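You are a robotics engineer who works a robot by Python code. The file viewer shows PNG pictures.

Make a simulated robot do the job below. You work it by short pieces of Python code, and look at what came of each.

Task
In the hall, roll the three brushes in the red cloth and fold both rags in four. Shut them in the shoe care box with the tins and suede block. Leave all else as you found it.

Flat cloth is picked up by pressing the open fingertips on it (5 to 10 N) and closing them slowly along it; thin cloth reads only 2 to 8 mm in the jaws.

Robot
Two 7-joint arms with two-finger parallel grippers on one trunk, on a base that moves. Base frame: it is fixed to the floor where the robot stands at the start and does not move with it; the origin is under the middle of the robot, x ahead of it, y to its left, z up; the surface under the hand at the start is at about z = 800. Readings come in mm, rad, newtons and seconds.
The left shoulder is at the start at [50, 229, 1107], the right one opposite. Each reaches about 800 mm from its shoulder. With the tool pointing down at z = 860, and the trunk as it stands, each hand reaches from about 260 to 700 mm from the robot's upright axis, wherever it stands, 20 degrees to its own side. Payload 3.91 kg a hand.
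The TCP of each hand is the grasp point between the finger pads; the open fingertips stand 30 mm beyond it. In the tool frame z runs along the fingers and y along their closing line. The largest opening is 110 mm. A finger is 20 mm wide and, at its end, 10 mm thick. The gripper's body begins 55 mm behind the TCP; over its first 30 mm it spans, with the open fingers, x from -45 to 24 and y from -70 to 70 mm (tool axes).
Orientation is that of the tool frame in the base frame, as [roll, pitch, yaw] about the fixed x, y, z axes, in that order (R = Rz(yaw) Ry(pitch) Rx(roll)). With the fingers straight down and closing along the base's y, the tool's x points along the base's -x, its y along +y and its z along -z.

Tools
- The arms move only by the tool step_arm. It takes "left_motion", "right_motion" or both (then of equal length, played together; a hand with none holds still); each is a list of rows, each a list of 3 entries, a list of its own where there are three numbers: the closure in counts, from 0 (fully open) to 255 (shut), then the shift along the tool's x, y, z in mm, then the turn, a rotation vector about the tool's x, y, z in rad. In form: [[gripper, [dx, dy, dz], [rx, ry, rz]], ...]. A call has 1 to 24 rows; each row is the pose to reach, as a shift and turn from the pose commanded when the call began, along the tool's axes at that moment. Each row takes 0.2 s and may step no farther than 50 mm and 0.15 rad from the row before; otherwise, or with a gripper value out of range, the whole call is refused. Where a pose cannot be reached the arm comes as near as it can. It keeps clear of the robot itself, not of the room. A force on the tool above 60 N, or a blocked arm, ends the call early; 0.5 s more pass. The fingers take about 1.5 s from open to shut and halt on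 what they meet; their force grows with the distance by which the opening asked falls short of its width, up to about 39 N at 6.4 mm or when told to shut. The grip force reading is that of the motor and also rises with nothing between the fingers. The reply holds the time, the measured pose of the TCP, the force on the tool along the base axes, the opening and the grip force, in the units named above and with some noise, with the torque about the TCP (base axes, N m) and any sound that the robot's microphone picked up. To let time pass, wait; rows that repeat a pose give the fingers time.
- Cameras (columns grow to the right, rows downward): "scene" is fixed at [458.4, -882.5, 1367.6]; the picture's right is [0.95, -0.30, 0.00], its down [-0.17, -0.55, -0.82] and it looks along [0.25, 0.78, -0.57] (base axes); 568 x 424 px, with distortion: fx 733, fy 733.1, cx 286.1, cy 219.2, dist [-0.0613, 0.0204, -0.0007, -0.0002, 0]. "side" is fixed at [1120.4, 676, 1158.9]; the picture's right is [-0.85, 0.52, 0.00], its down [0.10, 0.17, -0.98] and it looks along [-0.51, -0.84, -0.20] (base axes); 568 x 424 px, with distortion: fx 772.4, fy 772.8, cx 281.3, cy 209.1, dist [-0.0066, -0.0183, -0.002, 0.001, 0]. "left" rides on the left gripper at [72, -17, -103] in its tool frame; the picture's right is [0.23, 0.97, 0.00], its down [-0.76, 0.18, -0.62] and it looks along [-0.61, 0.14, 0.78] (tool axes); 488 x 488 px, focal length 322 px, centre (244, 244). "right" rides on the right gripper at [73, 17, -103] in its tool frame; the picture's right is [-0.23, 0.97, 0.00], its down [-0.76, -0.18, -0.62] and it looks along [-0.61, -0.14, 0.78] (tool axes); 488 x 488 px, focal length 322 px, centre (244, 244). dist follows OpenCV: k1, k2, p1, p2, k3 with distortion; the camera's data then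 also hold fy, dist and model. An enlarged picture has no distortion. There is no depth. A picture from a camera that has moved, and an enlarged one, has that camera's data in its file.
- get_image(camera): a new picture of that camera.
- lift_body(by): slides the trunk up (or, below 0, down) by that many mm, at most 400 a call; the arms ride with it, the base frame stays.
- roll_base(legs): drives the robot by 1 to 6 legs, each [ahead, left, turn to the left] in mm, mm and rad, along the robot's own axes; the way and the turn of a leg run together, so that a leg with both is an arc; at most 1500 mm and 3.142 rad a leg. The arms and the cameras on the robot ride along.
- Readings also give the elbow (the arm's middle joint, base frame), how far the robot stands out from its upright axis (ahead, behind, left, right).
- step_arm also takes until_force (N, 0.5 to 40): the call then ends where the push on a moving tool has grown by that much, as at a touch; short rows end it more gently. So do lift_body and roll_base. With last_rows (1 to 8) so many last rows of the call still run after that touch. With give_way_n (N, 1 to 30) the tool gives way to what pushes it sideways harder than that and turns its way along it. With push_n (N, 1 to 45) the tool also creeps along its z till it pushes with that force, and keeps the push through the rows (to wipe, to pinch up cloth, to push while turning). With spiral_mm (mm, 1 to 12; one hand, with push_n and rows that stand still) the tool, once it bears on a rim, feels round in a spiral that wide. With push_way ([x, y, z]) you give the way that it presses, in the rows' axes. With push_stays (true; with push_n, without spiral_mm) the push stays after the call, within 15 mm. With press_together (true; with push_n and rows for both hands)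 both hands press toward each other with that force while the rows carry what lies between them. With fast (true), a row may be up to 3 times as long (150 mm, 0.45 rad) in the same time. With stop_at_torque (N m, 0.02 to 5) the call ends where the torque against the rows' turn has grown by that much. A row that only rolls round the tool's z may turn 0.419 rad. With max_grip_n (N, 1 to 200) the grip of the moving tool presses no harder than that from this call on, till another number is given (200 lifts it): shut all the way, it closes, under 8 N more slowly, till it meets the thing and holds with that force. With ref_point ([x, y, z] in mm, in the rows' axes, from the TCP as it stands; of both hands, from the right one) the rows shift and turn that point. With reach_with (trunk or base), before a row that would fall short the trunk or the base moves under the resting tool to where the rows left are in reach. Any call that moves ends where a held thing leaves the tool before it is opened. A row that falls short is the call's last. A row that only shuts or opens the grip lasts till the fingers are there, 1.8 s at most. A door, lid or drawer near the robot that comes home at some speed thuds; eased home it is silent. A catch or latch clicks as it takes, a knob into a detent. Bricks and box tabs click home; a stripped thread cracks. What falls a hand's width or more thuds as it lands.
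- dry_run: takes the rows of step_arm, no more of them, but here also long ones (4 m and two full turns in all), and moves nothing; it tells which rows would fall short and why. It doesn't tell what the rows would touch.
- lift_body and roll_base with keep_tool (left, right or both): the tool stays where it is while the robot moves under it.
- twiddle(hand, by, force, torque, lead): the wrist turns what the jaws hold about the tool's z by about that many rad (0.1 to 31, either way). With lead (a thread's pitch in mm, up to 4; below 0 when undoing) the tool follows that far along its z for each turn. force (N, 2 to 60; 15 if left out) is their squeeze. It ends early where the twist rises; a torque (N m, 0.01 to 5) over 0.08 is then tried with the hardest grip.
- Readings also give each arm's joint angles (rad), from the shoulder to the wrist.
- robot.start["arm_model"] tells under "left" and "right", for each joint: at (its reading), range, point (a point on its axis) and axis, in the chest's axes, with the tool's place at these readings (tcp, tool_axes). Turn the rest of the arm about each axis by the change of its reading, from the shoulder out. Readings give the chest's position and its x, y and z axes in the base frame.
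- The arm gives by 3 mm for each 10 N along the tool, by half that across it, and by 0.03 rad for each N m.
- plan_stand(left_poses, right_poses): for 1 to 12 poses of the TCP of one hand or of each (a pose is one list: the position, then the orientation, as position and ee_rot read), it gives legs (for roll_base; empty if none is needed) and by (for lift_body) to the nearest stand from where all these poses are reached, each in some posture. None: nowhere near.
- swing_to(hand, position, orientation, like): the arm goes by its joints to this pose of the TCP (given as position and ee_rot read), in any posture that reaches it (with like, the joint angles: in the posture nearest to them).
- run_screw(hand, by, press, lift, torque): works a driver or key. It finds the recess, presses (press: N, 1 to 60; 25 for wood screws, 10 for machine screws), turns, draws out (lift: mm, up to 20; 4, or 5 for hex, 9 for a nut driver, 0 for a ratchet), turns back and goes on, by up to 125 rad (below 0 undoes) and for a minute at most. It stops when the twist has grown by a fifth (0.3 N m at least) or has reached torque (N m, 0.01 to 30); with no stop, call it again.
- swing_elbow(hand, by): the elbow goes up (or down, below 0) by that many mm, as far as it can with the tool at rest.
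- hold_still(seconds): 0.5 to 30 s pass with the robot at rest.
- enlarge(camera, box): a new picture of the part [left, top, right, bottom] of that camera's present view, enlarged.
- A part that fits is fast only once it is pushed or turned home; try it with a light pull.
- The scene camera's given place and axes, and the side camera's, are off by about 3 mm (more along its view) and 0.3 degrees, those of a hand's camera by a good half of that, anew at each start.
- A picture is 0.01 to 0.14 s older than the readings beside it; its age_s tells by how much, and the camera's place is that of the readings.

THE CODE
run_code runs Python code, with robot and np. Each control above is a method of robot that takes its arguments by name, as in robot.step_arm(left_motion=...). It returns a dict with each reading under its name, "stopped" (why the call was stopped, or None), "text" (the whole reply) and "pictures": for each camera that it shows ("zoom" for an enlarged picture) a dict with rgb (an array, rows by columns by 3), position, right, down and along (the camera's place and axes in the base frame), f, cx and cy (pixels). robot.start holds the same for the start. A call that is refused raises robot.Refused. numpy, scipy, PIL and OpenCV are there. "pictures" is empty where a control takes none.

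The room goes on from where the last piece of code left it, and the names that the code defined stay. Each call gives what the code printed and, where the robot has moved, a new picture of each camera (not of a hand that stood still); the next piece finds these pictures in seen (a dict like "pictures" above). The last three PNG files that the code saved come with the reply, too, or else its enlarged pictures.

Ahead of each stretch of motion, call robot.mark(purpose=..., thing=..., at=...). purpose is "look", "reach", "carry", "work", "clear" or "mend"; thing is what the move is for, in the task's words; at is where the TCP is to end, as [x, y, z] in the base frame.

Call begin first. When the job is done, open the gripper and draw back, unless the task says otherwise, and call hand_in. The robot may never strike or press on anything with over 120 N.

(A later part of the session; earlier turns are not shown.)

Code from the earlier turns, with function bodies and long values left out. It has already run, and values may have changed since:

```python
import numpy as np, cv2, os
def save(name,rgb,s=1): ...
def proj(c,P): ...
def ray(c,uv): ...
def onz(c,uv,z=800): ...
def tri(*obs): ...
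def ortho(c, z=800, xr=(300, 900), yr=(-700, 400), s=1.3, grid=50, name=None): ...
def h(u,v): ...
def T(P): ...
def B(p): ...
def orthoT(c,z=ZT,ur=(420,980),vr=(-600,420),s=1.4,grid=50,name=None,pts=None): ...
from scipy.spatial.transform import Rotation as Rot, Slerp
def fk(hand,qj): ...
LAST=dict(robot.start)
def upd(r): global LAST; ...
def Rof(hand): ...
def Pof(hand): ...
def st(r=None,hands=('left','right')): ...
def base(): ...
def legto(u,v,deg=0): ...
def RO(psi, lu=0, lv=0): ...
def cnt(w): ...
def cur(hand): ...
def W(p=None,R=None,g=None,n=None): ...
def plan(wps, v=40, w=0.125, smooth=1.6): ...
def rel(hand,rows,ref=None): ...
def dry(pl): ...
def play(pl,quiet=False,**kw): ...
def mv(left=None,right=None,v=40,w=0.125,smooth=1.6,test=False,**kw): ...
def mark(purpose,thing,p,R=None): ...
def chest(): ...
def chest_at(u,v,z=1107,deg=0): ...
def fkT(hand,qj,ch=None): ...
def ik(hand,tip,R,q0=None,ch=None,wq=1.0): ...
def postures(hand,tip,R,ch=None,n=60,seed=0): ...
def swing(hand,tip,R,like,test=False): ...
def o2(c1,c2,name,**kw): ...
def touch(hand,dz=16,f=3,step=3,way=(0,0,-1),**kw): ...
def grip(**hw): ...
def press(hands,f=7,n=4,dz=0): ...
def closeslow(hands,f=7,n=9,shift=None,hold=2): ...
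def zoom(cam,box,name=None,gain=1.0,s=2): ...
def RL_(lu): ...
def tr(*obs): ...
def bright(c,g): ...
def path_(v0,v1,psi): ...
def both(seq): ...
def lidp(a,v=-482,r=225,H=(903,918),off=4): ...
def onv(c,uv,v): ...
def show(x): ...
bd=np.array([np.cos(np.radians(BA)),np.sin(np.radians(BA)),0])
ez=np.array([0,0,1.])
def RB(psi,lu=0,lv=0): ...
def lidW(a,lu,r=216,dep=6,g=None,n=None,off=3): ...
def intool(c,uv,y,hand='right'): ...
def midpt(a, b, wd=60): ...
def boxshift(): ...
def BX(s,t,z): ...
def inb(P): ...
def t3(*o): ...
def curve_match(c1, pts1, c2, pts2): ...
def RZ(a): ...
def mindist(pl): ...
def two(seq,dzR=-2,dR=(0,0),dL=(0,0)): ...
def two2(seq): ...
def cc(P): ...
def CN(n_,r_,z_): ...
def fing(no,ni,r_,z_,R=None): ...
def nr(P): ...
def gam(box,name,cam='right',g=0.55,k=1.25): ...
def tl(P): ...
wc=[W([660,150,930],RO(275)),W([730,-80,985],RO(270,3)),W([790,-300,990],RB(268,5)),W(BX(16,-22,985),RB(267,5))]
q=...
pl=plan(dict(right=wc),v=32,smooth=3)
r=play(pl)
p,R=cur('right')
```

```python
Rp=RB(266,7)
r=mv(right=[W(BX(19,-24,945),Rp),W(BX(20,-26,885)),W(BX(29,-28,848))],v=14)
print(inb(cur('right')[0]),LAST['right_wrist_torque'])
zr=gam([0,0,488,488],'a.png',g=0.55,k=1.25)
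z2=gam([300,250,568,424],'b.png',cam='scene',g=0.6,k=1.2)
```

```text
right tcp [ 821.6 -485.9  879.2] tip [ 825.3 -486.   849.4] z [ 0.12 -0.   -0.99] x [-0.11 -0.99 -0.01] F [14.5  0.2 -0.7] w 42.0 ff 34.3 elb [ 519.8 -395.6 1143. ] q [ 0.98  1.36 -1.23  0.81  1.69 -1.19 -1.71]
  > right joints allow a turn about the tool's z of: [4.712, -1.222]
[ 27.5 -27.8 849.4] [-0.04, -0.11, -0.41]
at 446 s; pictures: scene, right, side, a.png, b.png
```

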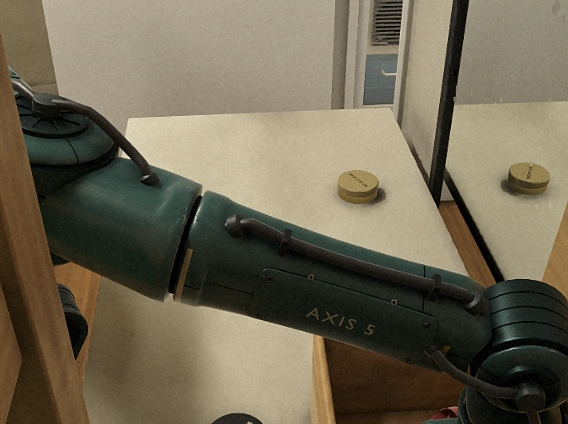

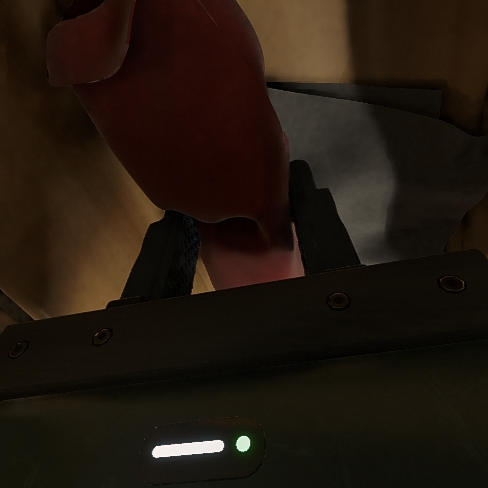

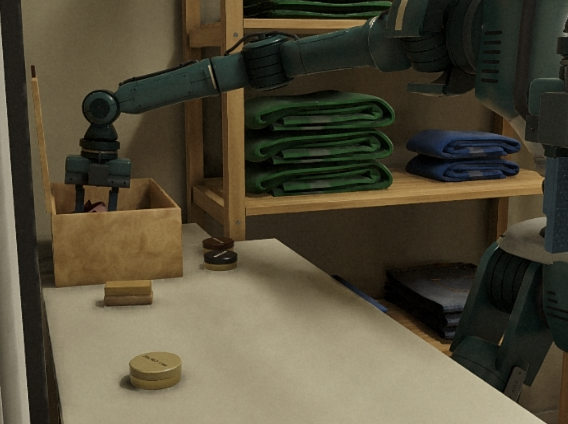

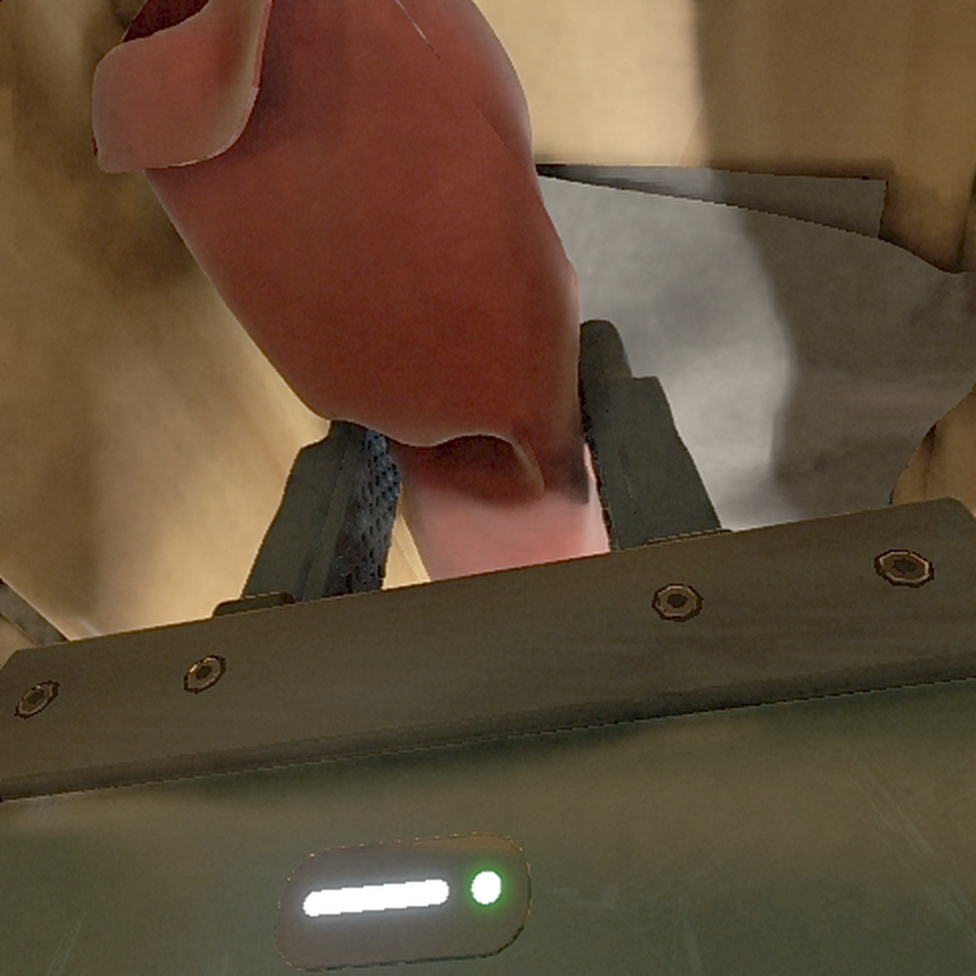

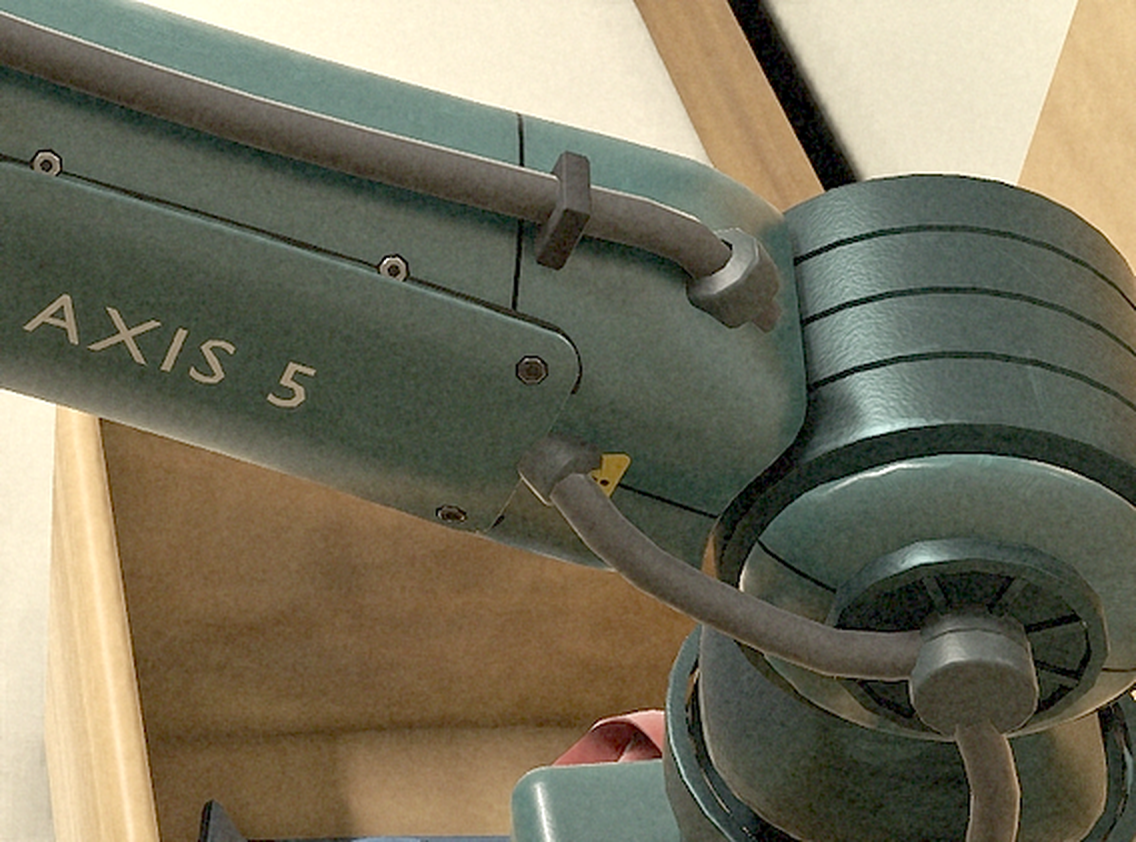

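```python
p,R=cur('right')
pl=plan(dict(right=[W(BX(33,-28,834)),W(BX(35,-28,819))]),v=3.5,smooth=1.0)
r=play(pl,until_force=3)
print(inb(cur('right')[0]),LAST['right_wrist_torque'])
zr=gam([0,0,488,488],'a.png',g=0.55,k=1.25)
```

```text
right tcp [ 828.4 -486.7  849. ] tip [ 832.1 -486.8  819.2] z [ 0.12 -0.   -0.99] x [-0.11 -0.99 -0.01] F [14.4  0.4 -0.4] w 42.0 ff 34.7 elb [ 535.8 -381.  1125.1] q [ 0.94  1.27 -1.23  0.67  1.7  -1.15 -1.78]
  > right joints allow a turn about the tool's z of: [4.712, -1.222]
[ 34.4 -28.4 819.2] [-0.03, -0.08, -0.41]
at 454 s; pictures: scene, right, side, a.png
```

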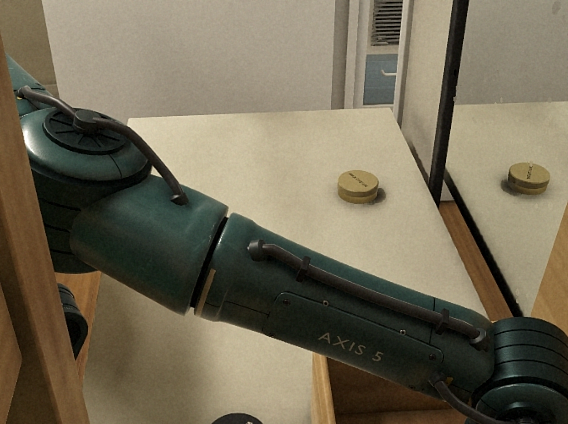

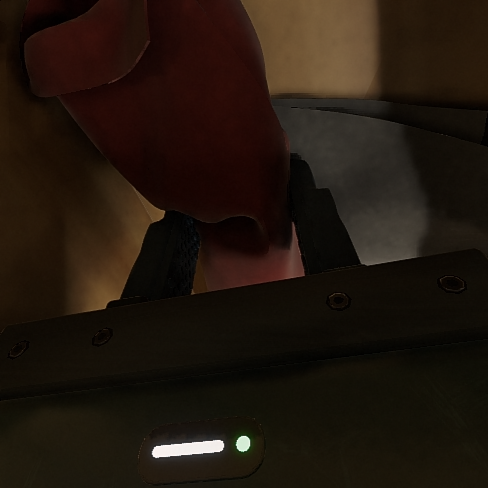

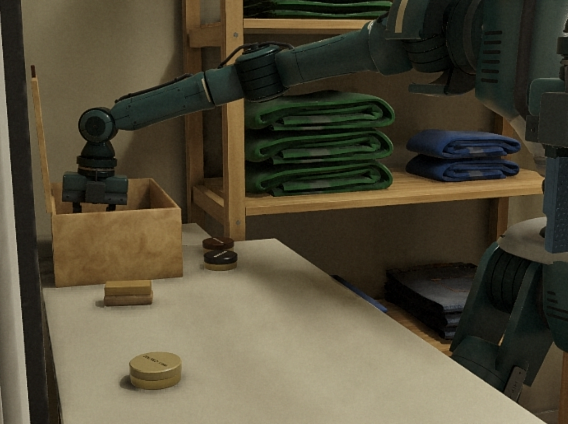

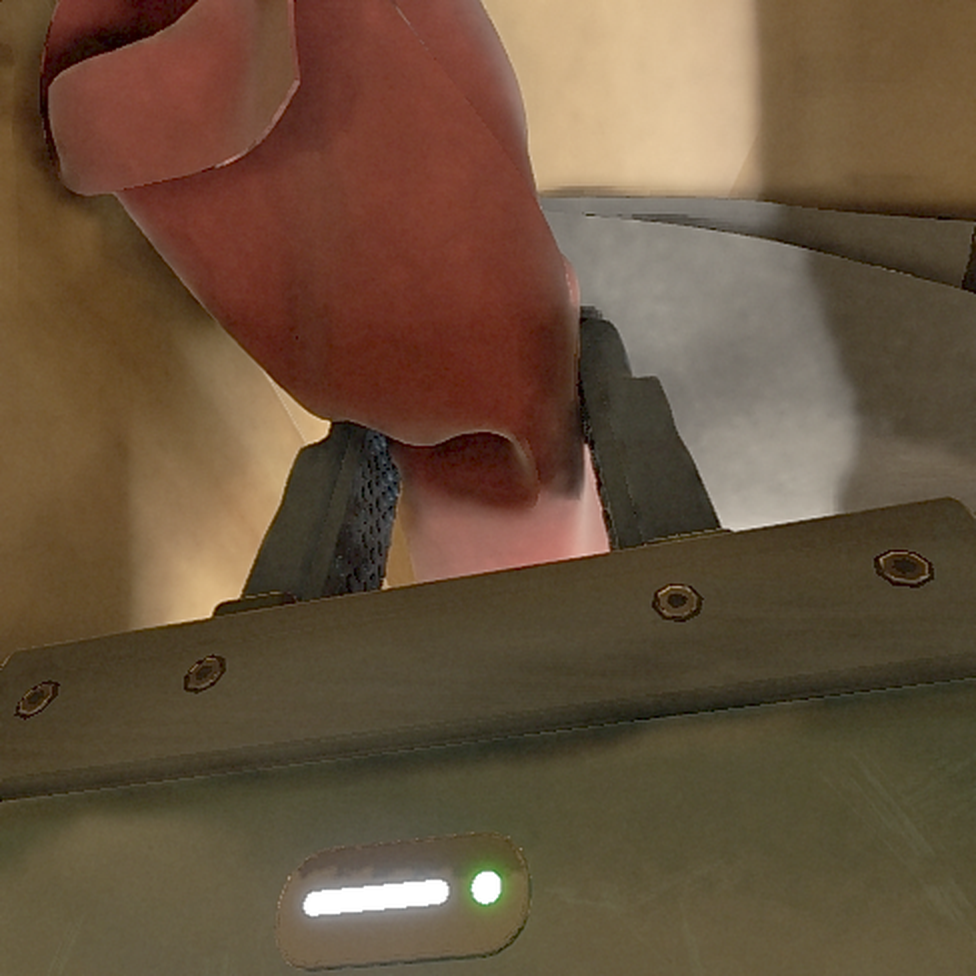

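```python
r=touch('right',dz=4,f=2,step=2)
p,R=cur('right'); print(inb(p))
mark('clear','red cloth roll',BX(10,10,905))
rows=[(p+bd*a+ez*b,R,g) for a,b,g in [(0,0,33),(0,0,36.5),(1,0,40),(2,0,40),(3,0,43.5),(4,0,43.5),(5,0.5,47),(5,1,50.5),(5,1.5,54),(5,2,58),(5,3,62),(5,4,66)]]
r=play(dict(right=rows))
print(inb(cur('right')[0]),LAST['right_wrist_torque'])
zr=gam([0,0,488,488],'a.png',g=0.55,k=1.25)
```

```text
STOPPED: stopped in row 2 (right hand): the force on the tool changed by as much as was asked; the commanded pose now lies on the row's line, as far along as the tool got
right tcp [ 833.5 -485.4  848.5] tip [ 837.6 -485.4  818.8] z [ 0.14 -0.   -0.99] x [-0.13 -0.99 -0.02] F [12.6  0.1 -0.5] w 42.0 ff 34.3 elb [ 540.1 -376.9 1122.1] q [ 0.95  1.25 -1.22  0.64  1.7  -1.15 -1.77]
  > right joints allow a turn about the tool's z of: [4.712, -1.222]
  > stopped in row 2 (right hand): the force on the tool changed by as much as was asked; the commanded pose now lies on the row's line, as far along as the tool got
[ 39.8 -26.7 818.8]
right tcp [ 832.8 -486.8  851.2] tip [ 836.4 -486.8  821.4] z [ 0.12  0.   -0.99] x [-0.11 -0.99 -0.01] F [ 0.1  0.  -0.1] w 65.8 ff 0.1 elb [ 543.8 -374.  1121.9] q [ 0.96  1.24 -1.21  0.61  1.69 -1.18 -1.8 ]
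  > right joints allow a turn about the tool's z of: [4.712, -1.222]
[ 38.7 -28.1 821.4] [-0.01, 0.01, 0.0]
at 463 s; pictures: scene, right, side, a.png
```

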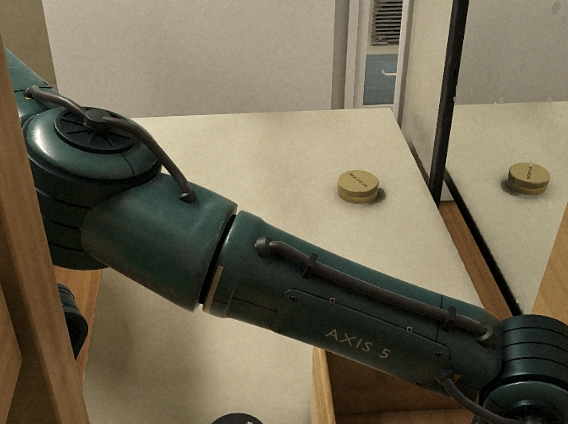

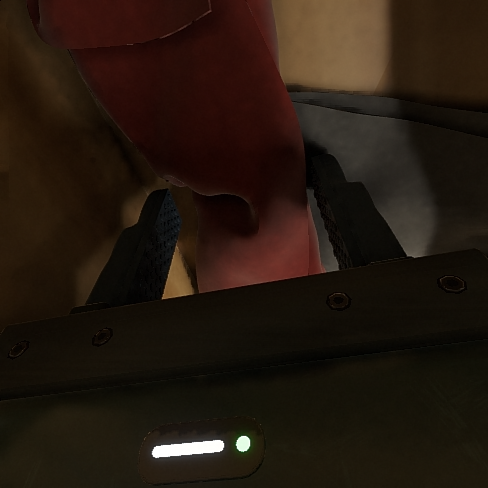

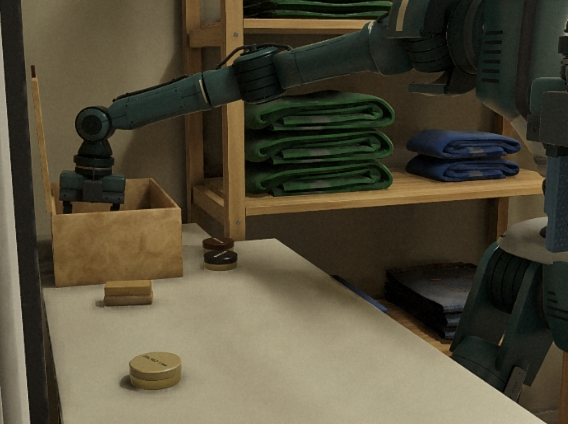

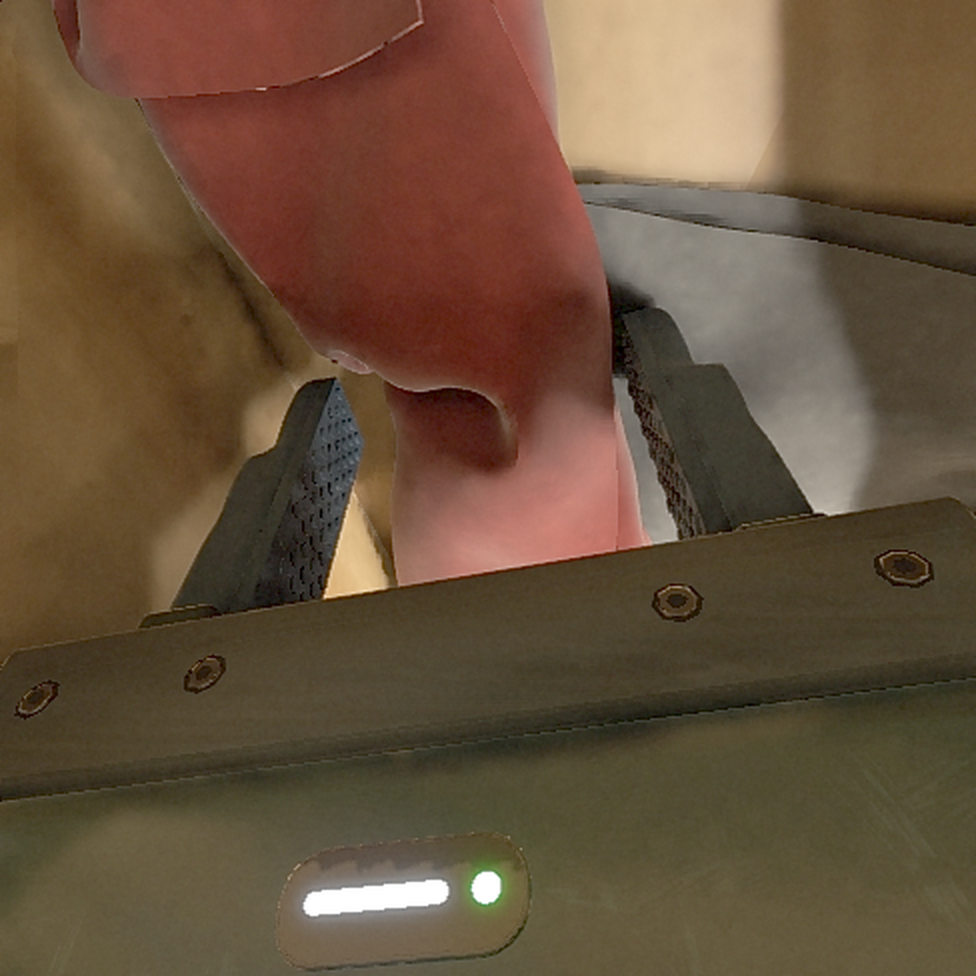

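```python
p,R=cur('right')
mark('clear','red cloth roll',BX(0,-25,985))
r=mv(right=[W(p-60*R[:,2]),W(BX(12,-28,940),RB(267,6)),W(BX(0,-25,985),RB(262,4),g=60)],v=22)
print(inb(cur('right')[0]),boxshift())
zr=gam([0,0,488,330],'a.png',g=0.55,k=1.25)
z2=gam([300,300,568,424],'b.png',cam='scene',g=0.6,k=1.2)
```

```text
right tcp [ 795.3 -481.4 1015.5] tip [ 797.3 -481.6  985.6] z [ 0.07 -0.01 -1.  ] x [-0.18 -0.98 -0.  ] F [ 0.1  0.3 -0.9] w 59.8 ff 0.0 elb [ 489.  -415.5 1179. ] q [ 1.18  1.51 -1.06  1.03  1.49 -1.59 -1.53]
  > right joints allow a turn about the tool's z of: [4.538, -1.396]
[-6.000e-01 -2.470e+01  9.856e+02] (np.int64(0), np.int64(0))
at 466 s; pictures: scene, right, side, a.png, b.png
```

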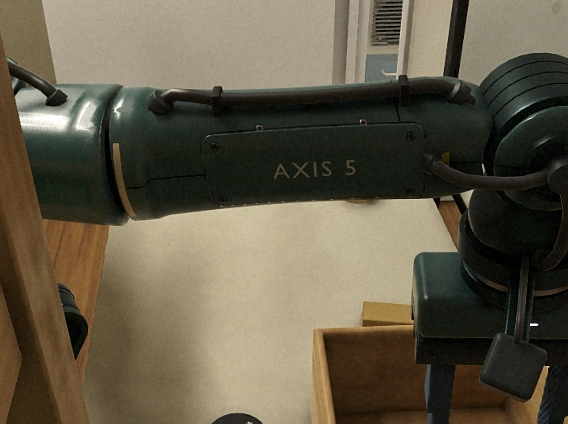

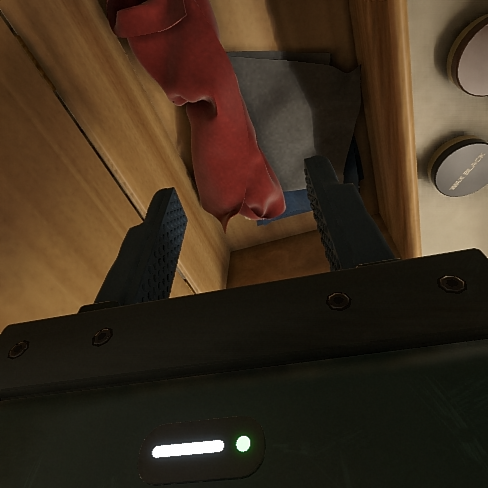

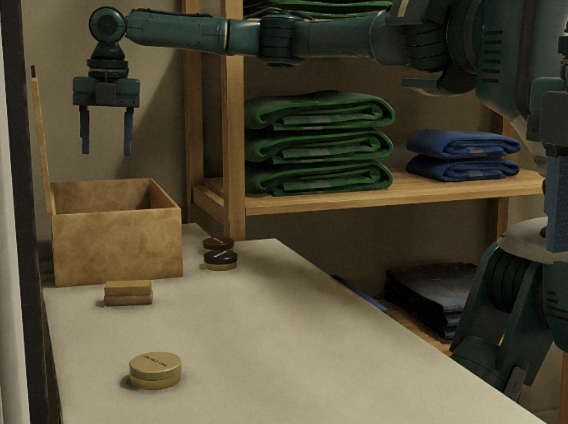

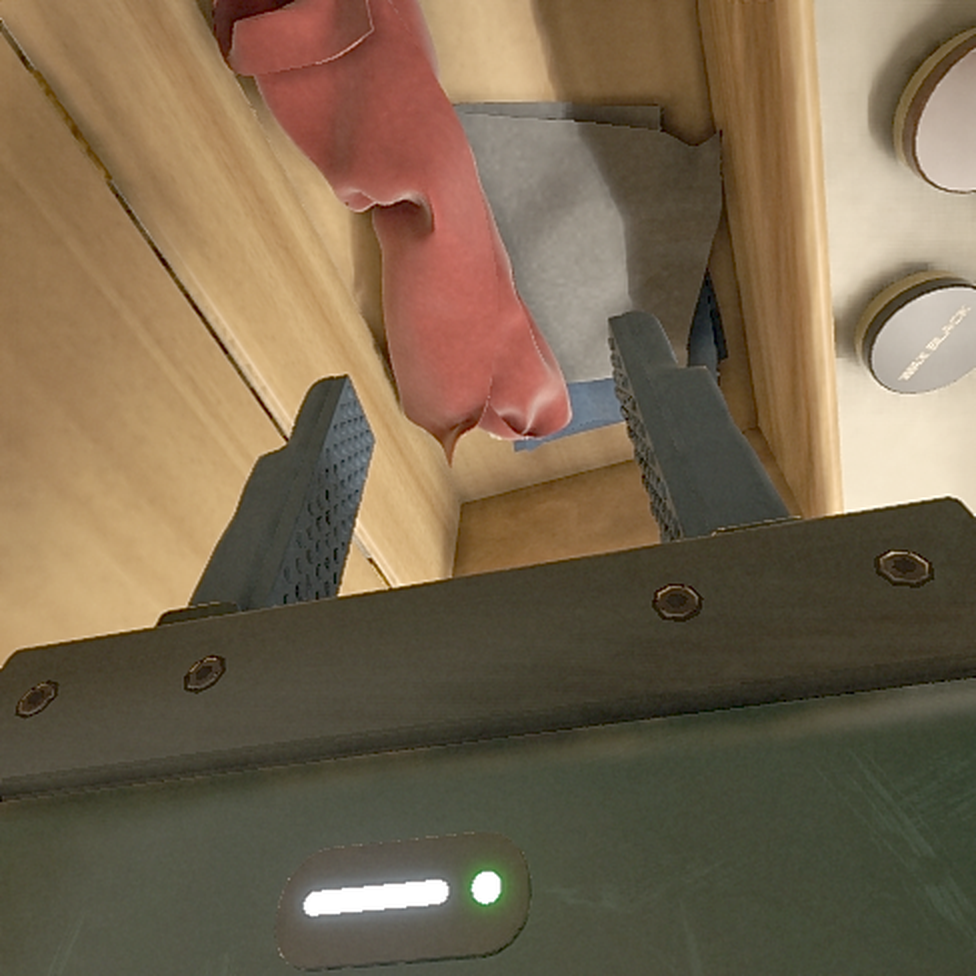

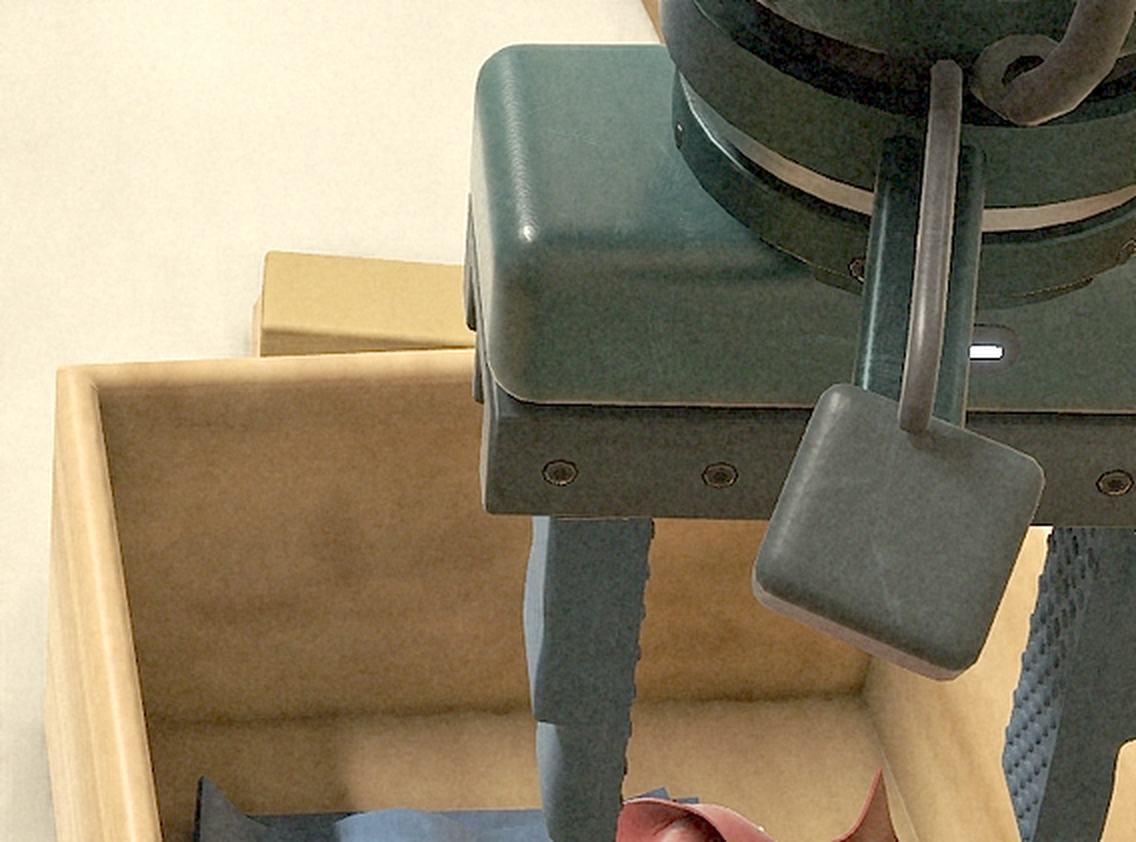

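```python
za=gam([170,110,310,250],'a.png',g=0.55,k=1.3)
zb=gam([90,0,290,200],'b.png',g=0.55,k=1.3)
for a,z_ in [((240,75),835),((350,205),835),((378,210),825),((385,330),825),((408,420),830),((450,462),860),((490,400),845),((570,415),825),((520,300),825),((465,140),830),((437,70),820),((460,502),809),((755,430),809)]:
    print(a,inb(T(onz(zr,h(*a),z_))))
```

```text
(240, 75) [  81.1 -101.3  835. ]
(350, 205) [ 64.5 -45.1 835. ]
(378, 210) [ 57.5 -37.3 825. ]
(385, 330) [ 80.6  14.6 825. ]
(408, 420) [ 90.8  63.7 830. ]
(450, 462) [ 68.2  77.  860. ]
(490, 400) [ 40.2  58.  845. ]
(570, 415) [  8.9  91.7 825. ]
(520, 300) [ 12.6  22.4 825. ]
(465, 140) [ 10.2 -50.1 830. ]
(437, 70) [ 12.7 -75.1 820. ]
(460, 502) [ 95.9 142.2 809. ]
(755, 430) [-83.  144.3 809. ]
at 466 s; pictures: a.png, b.png
```

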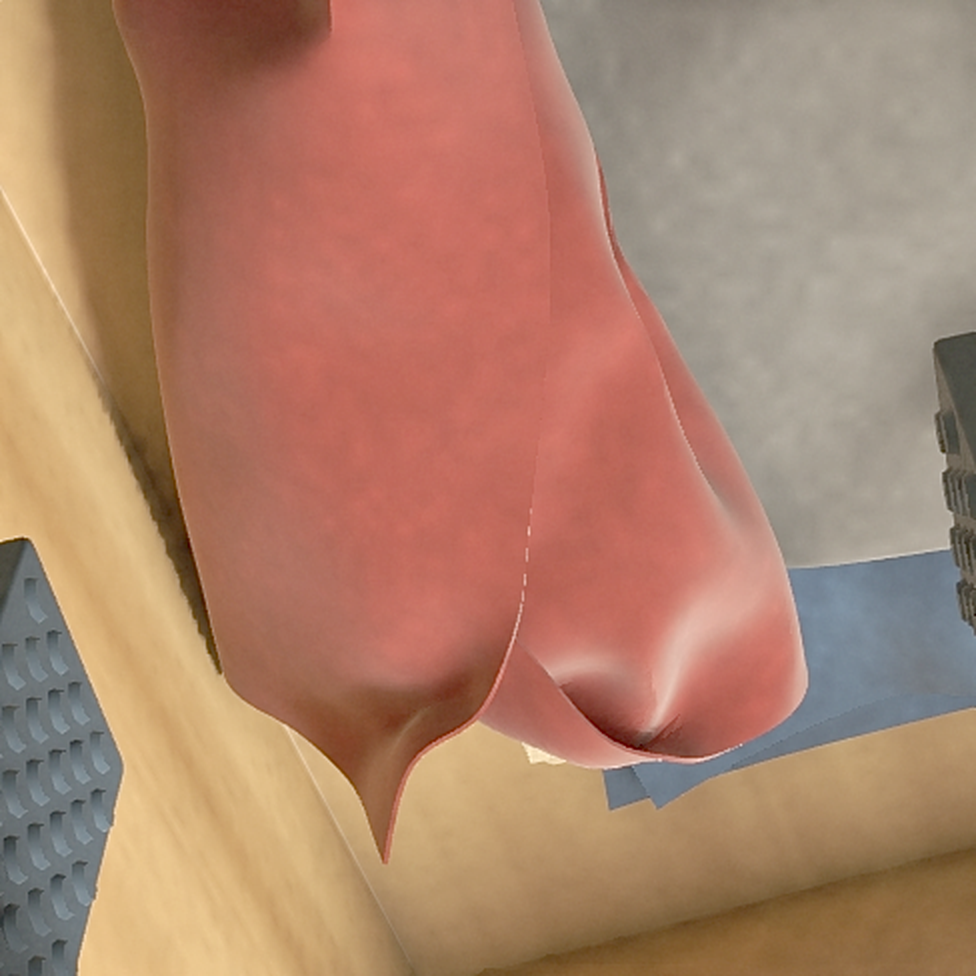

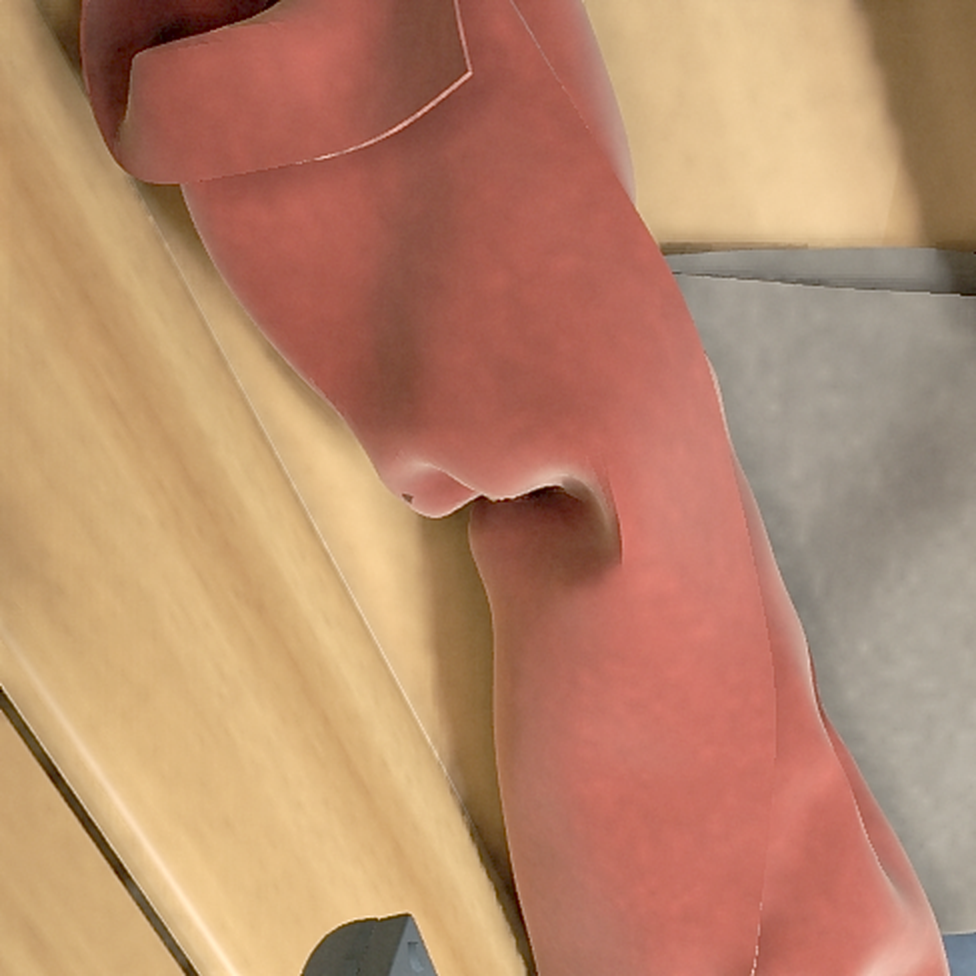

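```python
Rk=RO(168.5); Pk=np.array([810,-197.8,0])
mark('reach','suede block',Pk+[0,0,809])
wc=[W(BX(0,90,985),RB(225,2)),W([806,-225,960],RO(185)),W(Pk+[0,0,880],Rk,g=56)]
pl=plan(dict(right=wc),v=40); dry(pl)
r=play(pl)
zr=gam([0,0,488,488],'a.png',g=0.8,k=1.15)
z2=gam([300,300,568,424],'b.png',cam='scene',g=0.6,k=1.2)
z3=gam([70,220,200,330],'c.png',cam='side',g=0.7,k=1.2)
```

```text
15 rows; dry: every row is in reach
right tcp [ 810.5 -197.6  909.7] tip [ 810.6 -197.7  879.7] z [ 0. -0. -1.] x [-0.98  0.2  -0.  ] F [ 0.2 -0.3 -0.4] w 55.7 ff 0.1 elb [ 559.4 -361.6 1127.2] q [ 1.07  1.19 -1.17  1.52  1.39 -1.49  0.85]
  > right joints allow a turn about the tool's z of: [2.094, -3.84]
at 469 s; pictures: scene, right, side, a.png, b.png, c.png
```

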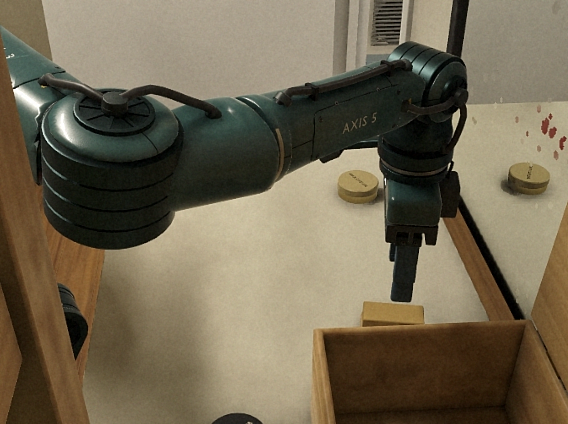

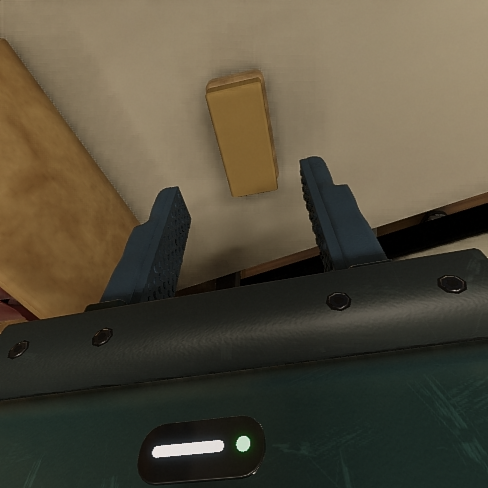

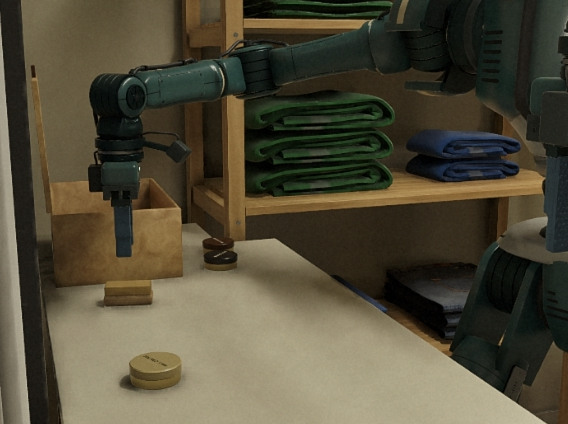

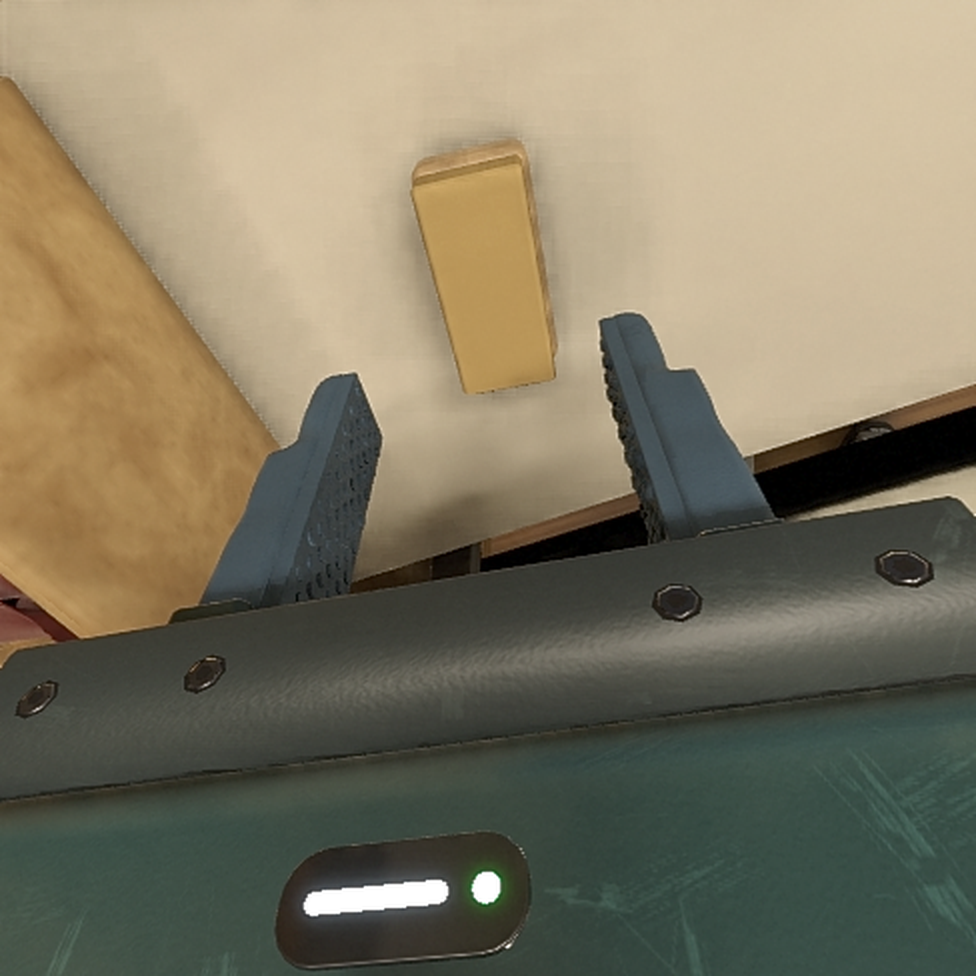

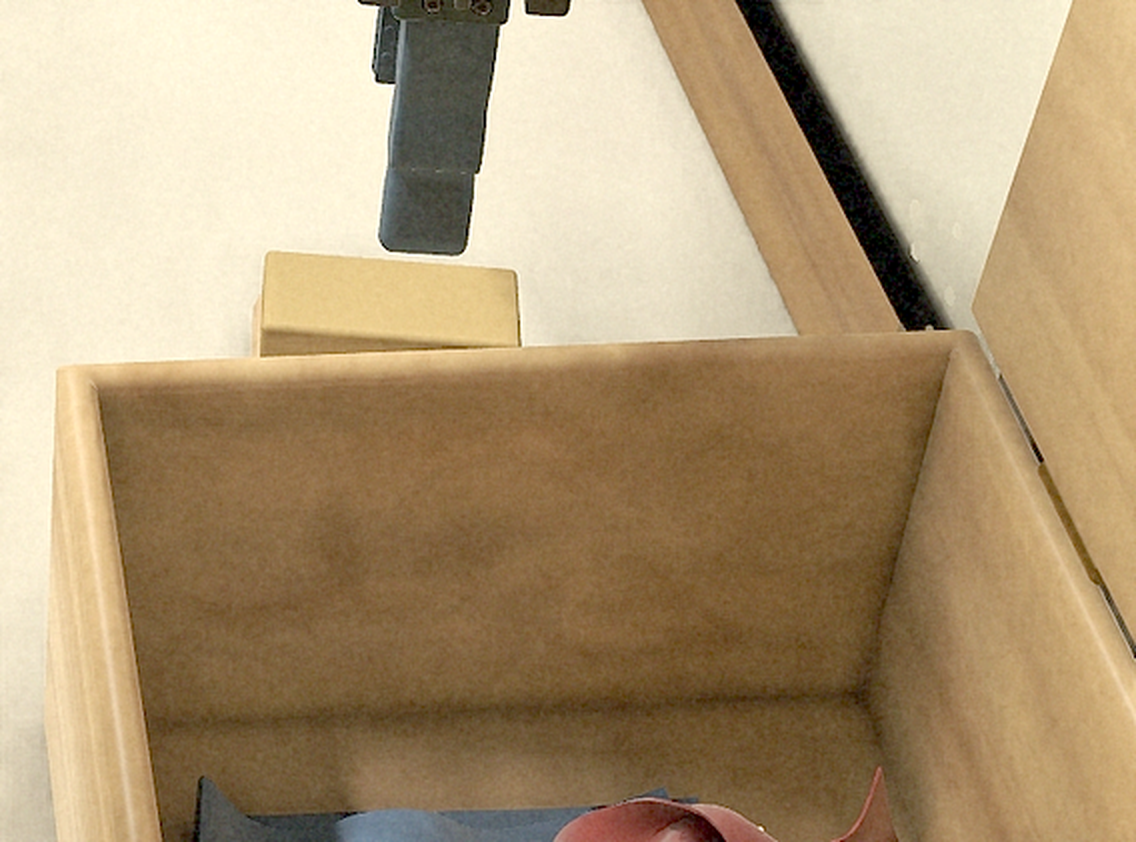

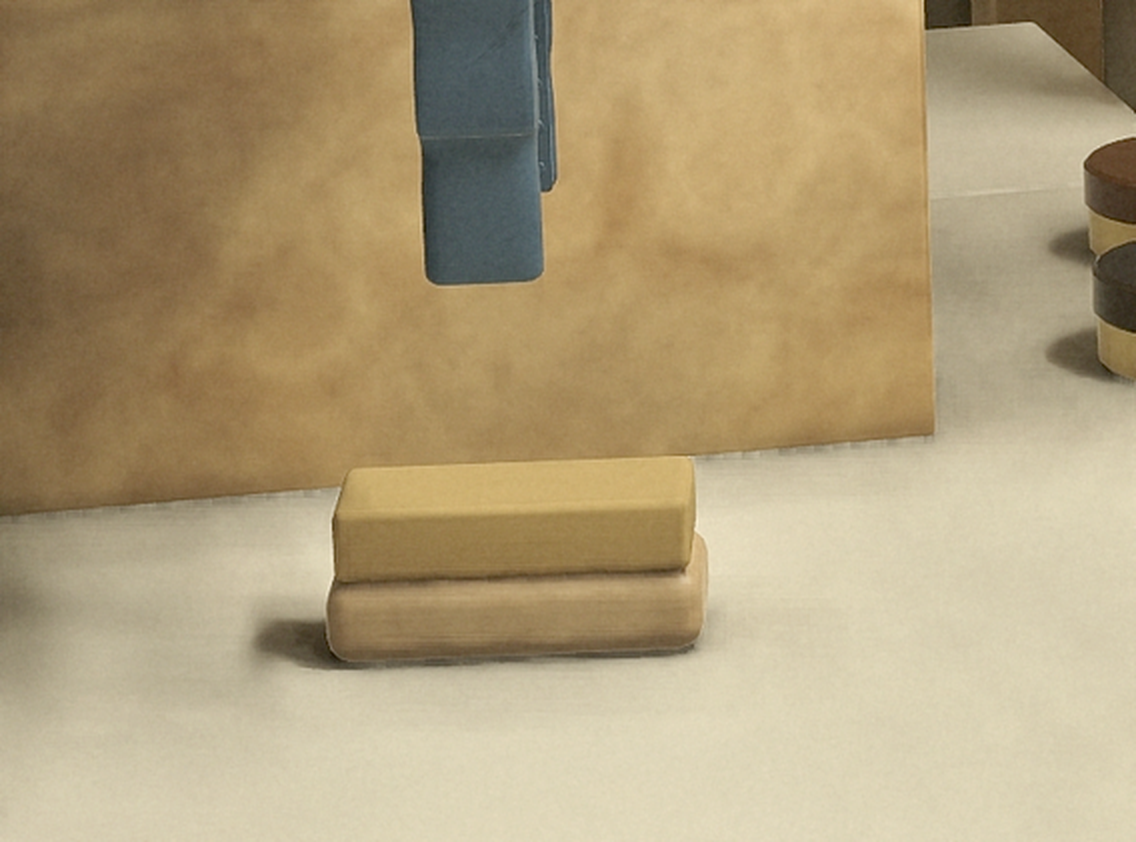

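```python
C=np.array([T(onz(zr,h(*a),830)) for a in [(413,188),(522,163),(554,379),(466,394)]]); print(C,C.mean(0))
d=(C[2]+C[3]-C[0]-C[1]); az=np.degrees(np.arctan2(d[1],d[0])); print(az)
Pk=C.mean(0); Pk[2]=0; Rk=RO(180+az)
r=mv(right=[W(Pk+[0,0,840],Rk),W(Pk+[0,0,807],g=50)],v=22,quiet=True)
r=grip(right=0,max_grip_n=20)
```

```text
[[ 774.2 -202.6  830. ]
 [ 780.6 -174.2  830. ]
 [ 842.8 -189.2  830. ]
 [ 836.  -217.1  830. ]] [ 808.4   -195.775  830.   ]
-13.382086018537139
right tcp [ 808.3 -195.   838.1] tip [ 808.4 -194.9  808.1] z [ 0.  0. -1.] x [-0.97  0.23 -0.  ] F [ 0.4 -0.  -0.4] w 34.1 ff 18.6 elb [ 561.5 -351.  1102. ] q [ 0.95  1.13 -1.2   1.44  1.34 -1.33  0.86]
  > right joints allow a turn about the tool's z of: [2.094, -3.84]
at 472 s; pictures: scene, right, side
```

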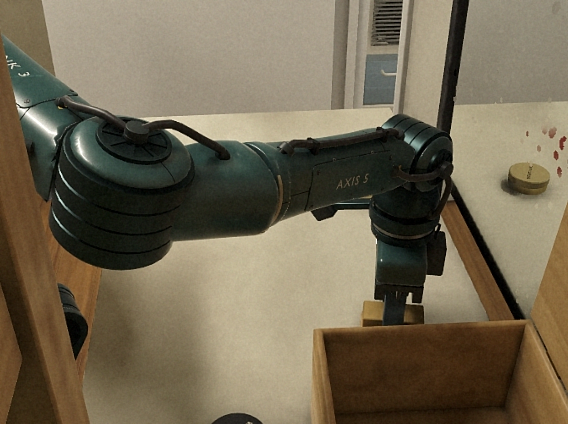

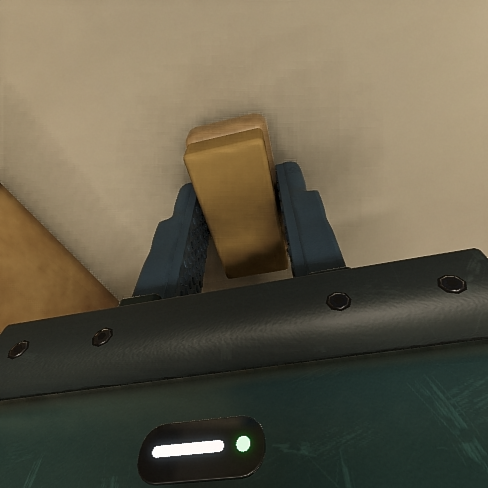

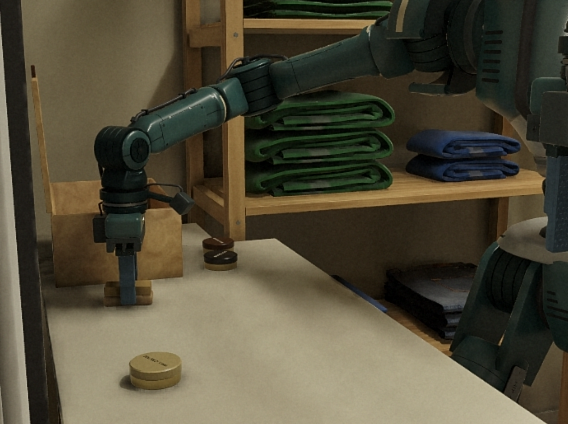

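```python
mark('carry','suede block',BX(-40,50,828))
p,R=cur('right')
wc=[W(p+[-3,-3,110]),W([790,-255,958],RO(172)),W(BX(-32,128,955),RB(180))]
r=mv(right=wc,v=36)
zr=gam([0,0,488,488],'a.png',g=0.6,k=1.2)
zb=gam([40,170,260,330],'b.png',g=0.55,k=1.25)
```

```text
right tcp [ 773.  -329.3  985.2] tip [ 772.9 -329.3  955.2] z [-0. -0. -1.] x [-1.    0.05  0.  ] F [ 0.2  0.2 -0.5] w 34.1 ff 18.2 elb [ 486.4 -416.9 1176.9] q [ 1.09  1.52 -1.1   1.55  1.55 -1.57  0.41]
  > right joints allow a turn about the tool's z of: [2.443, -3.316]
at 474 s; pictures: scene, right, side, a.png, b.png
```

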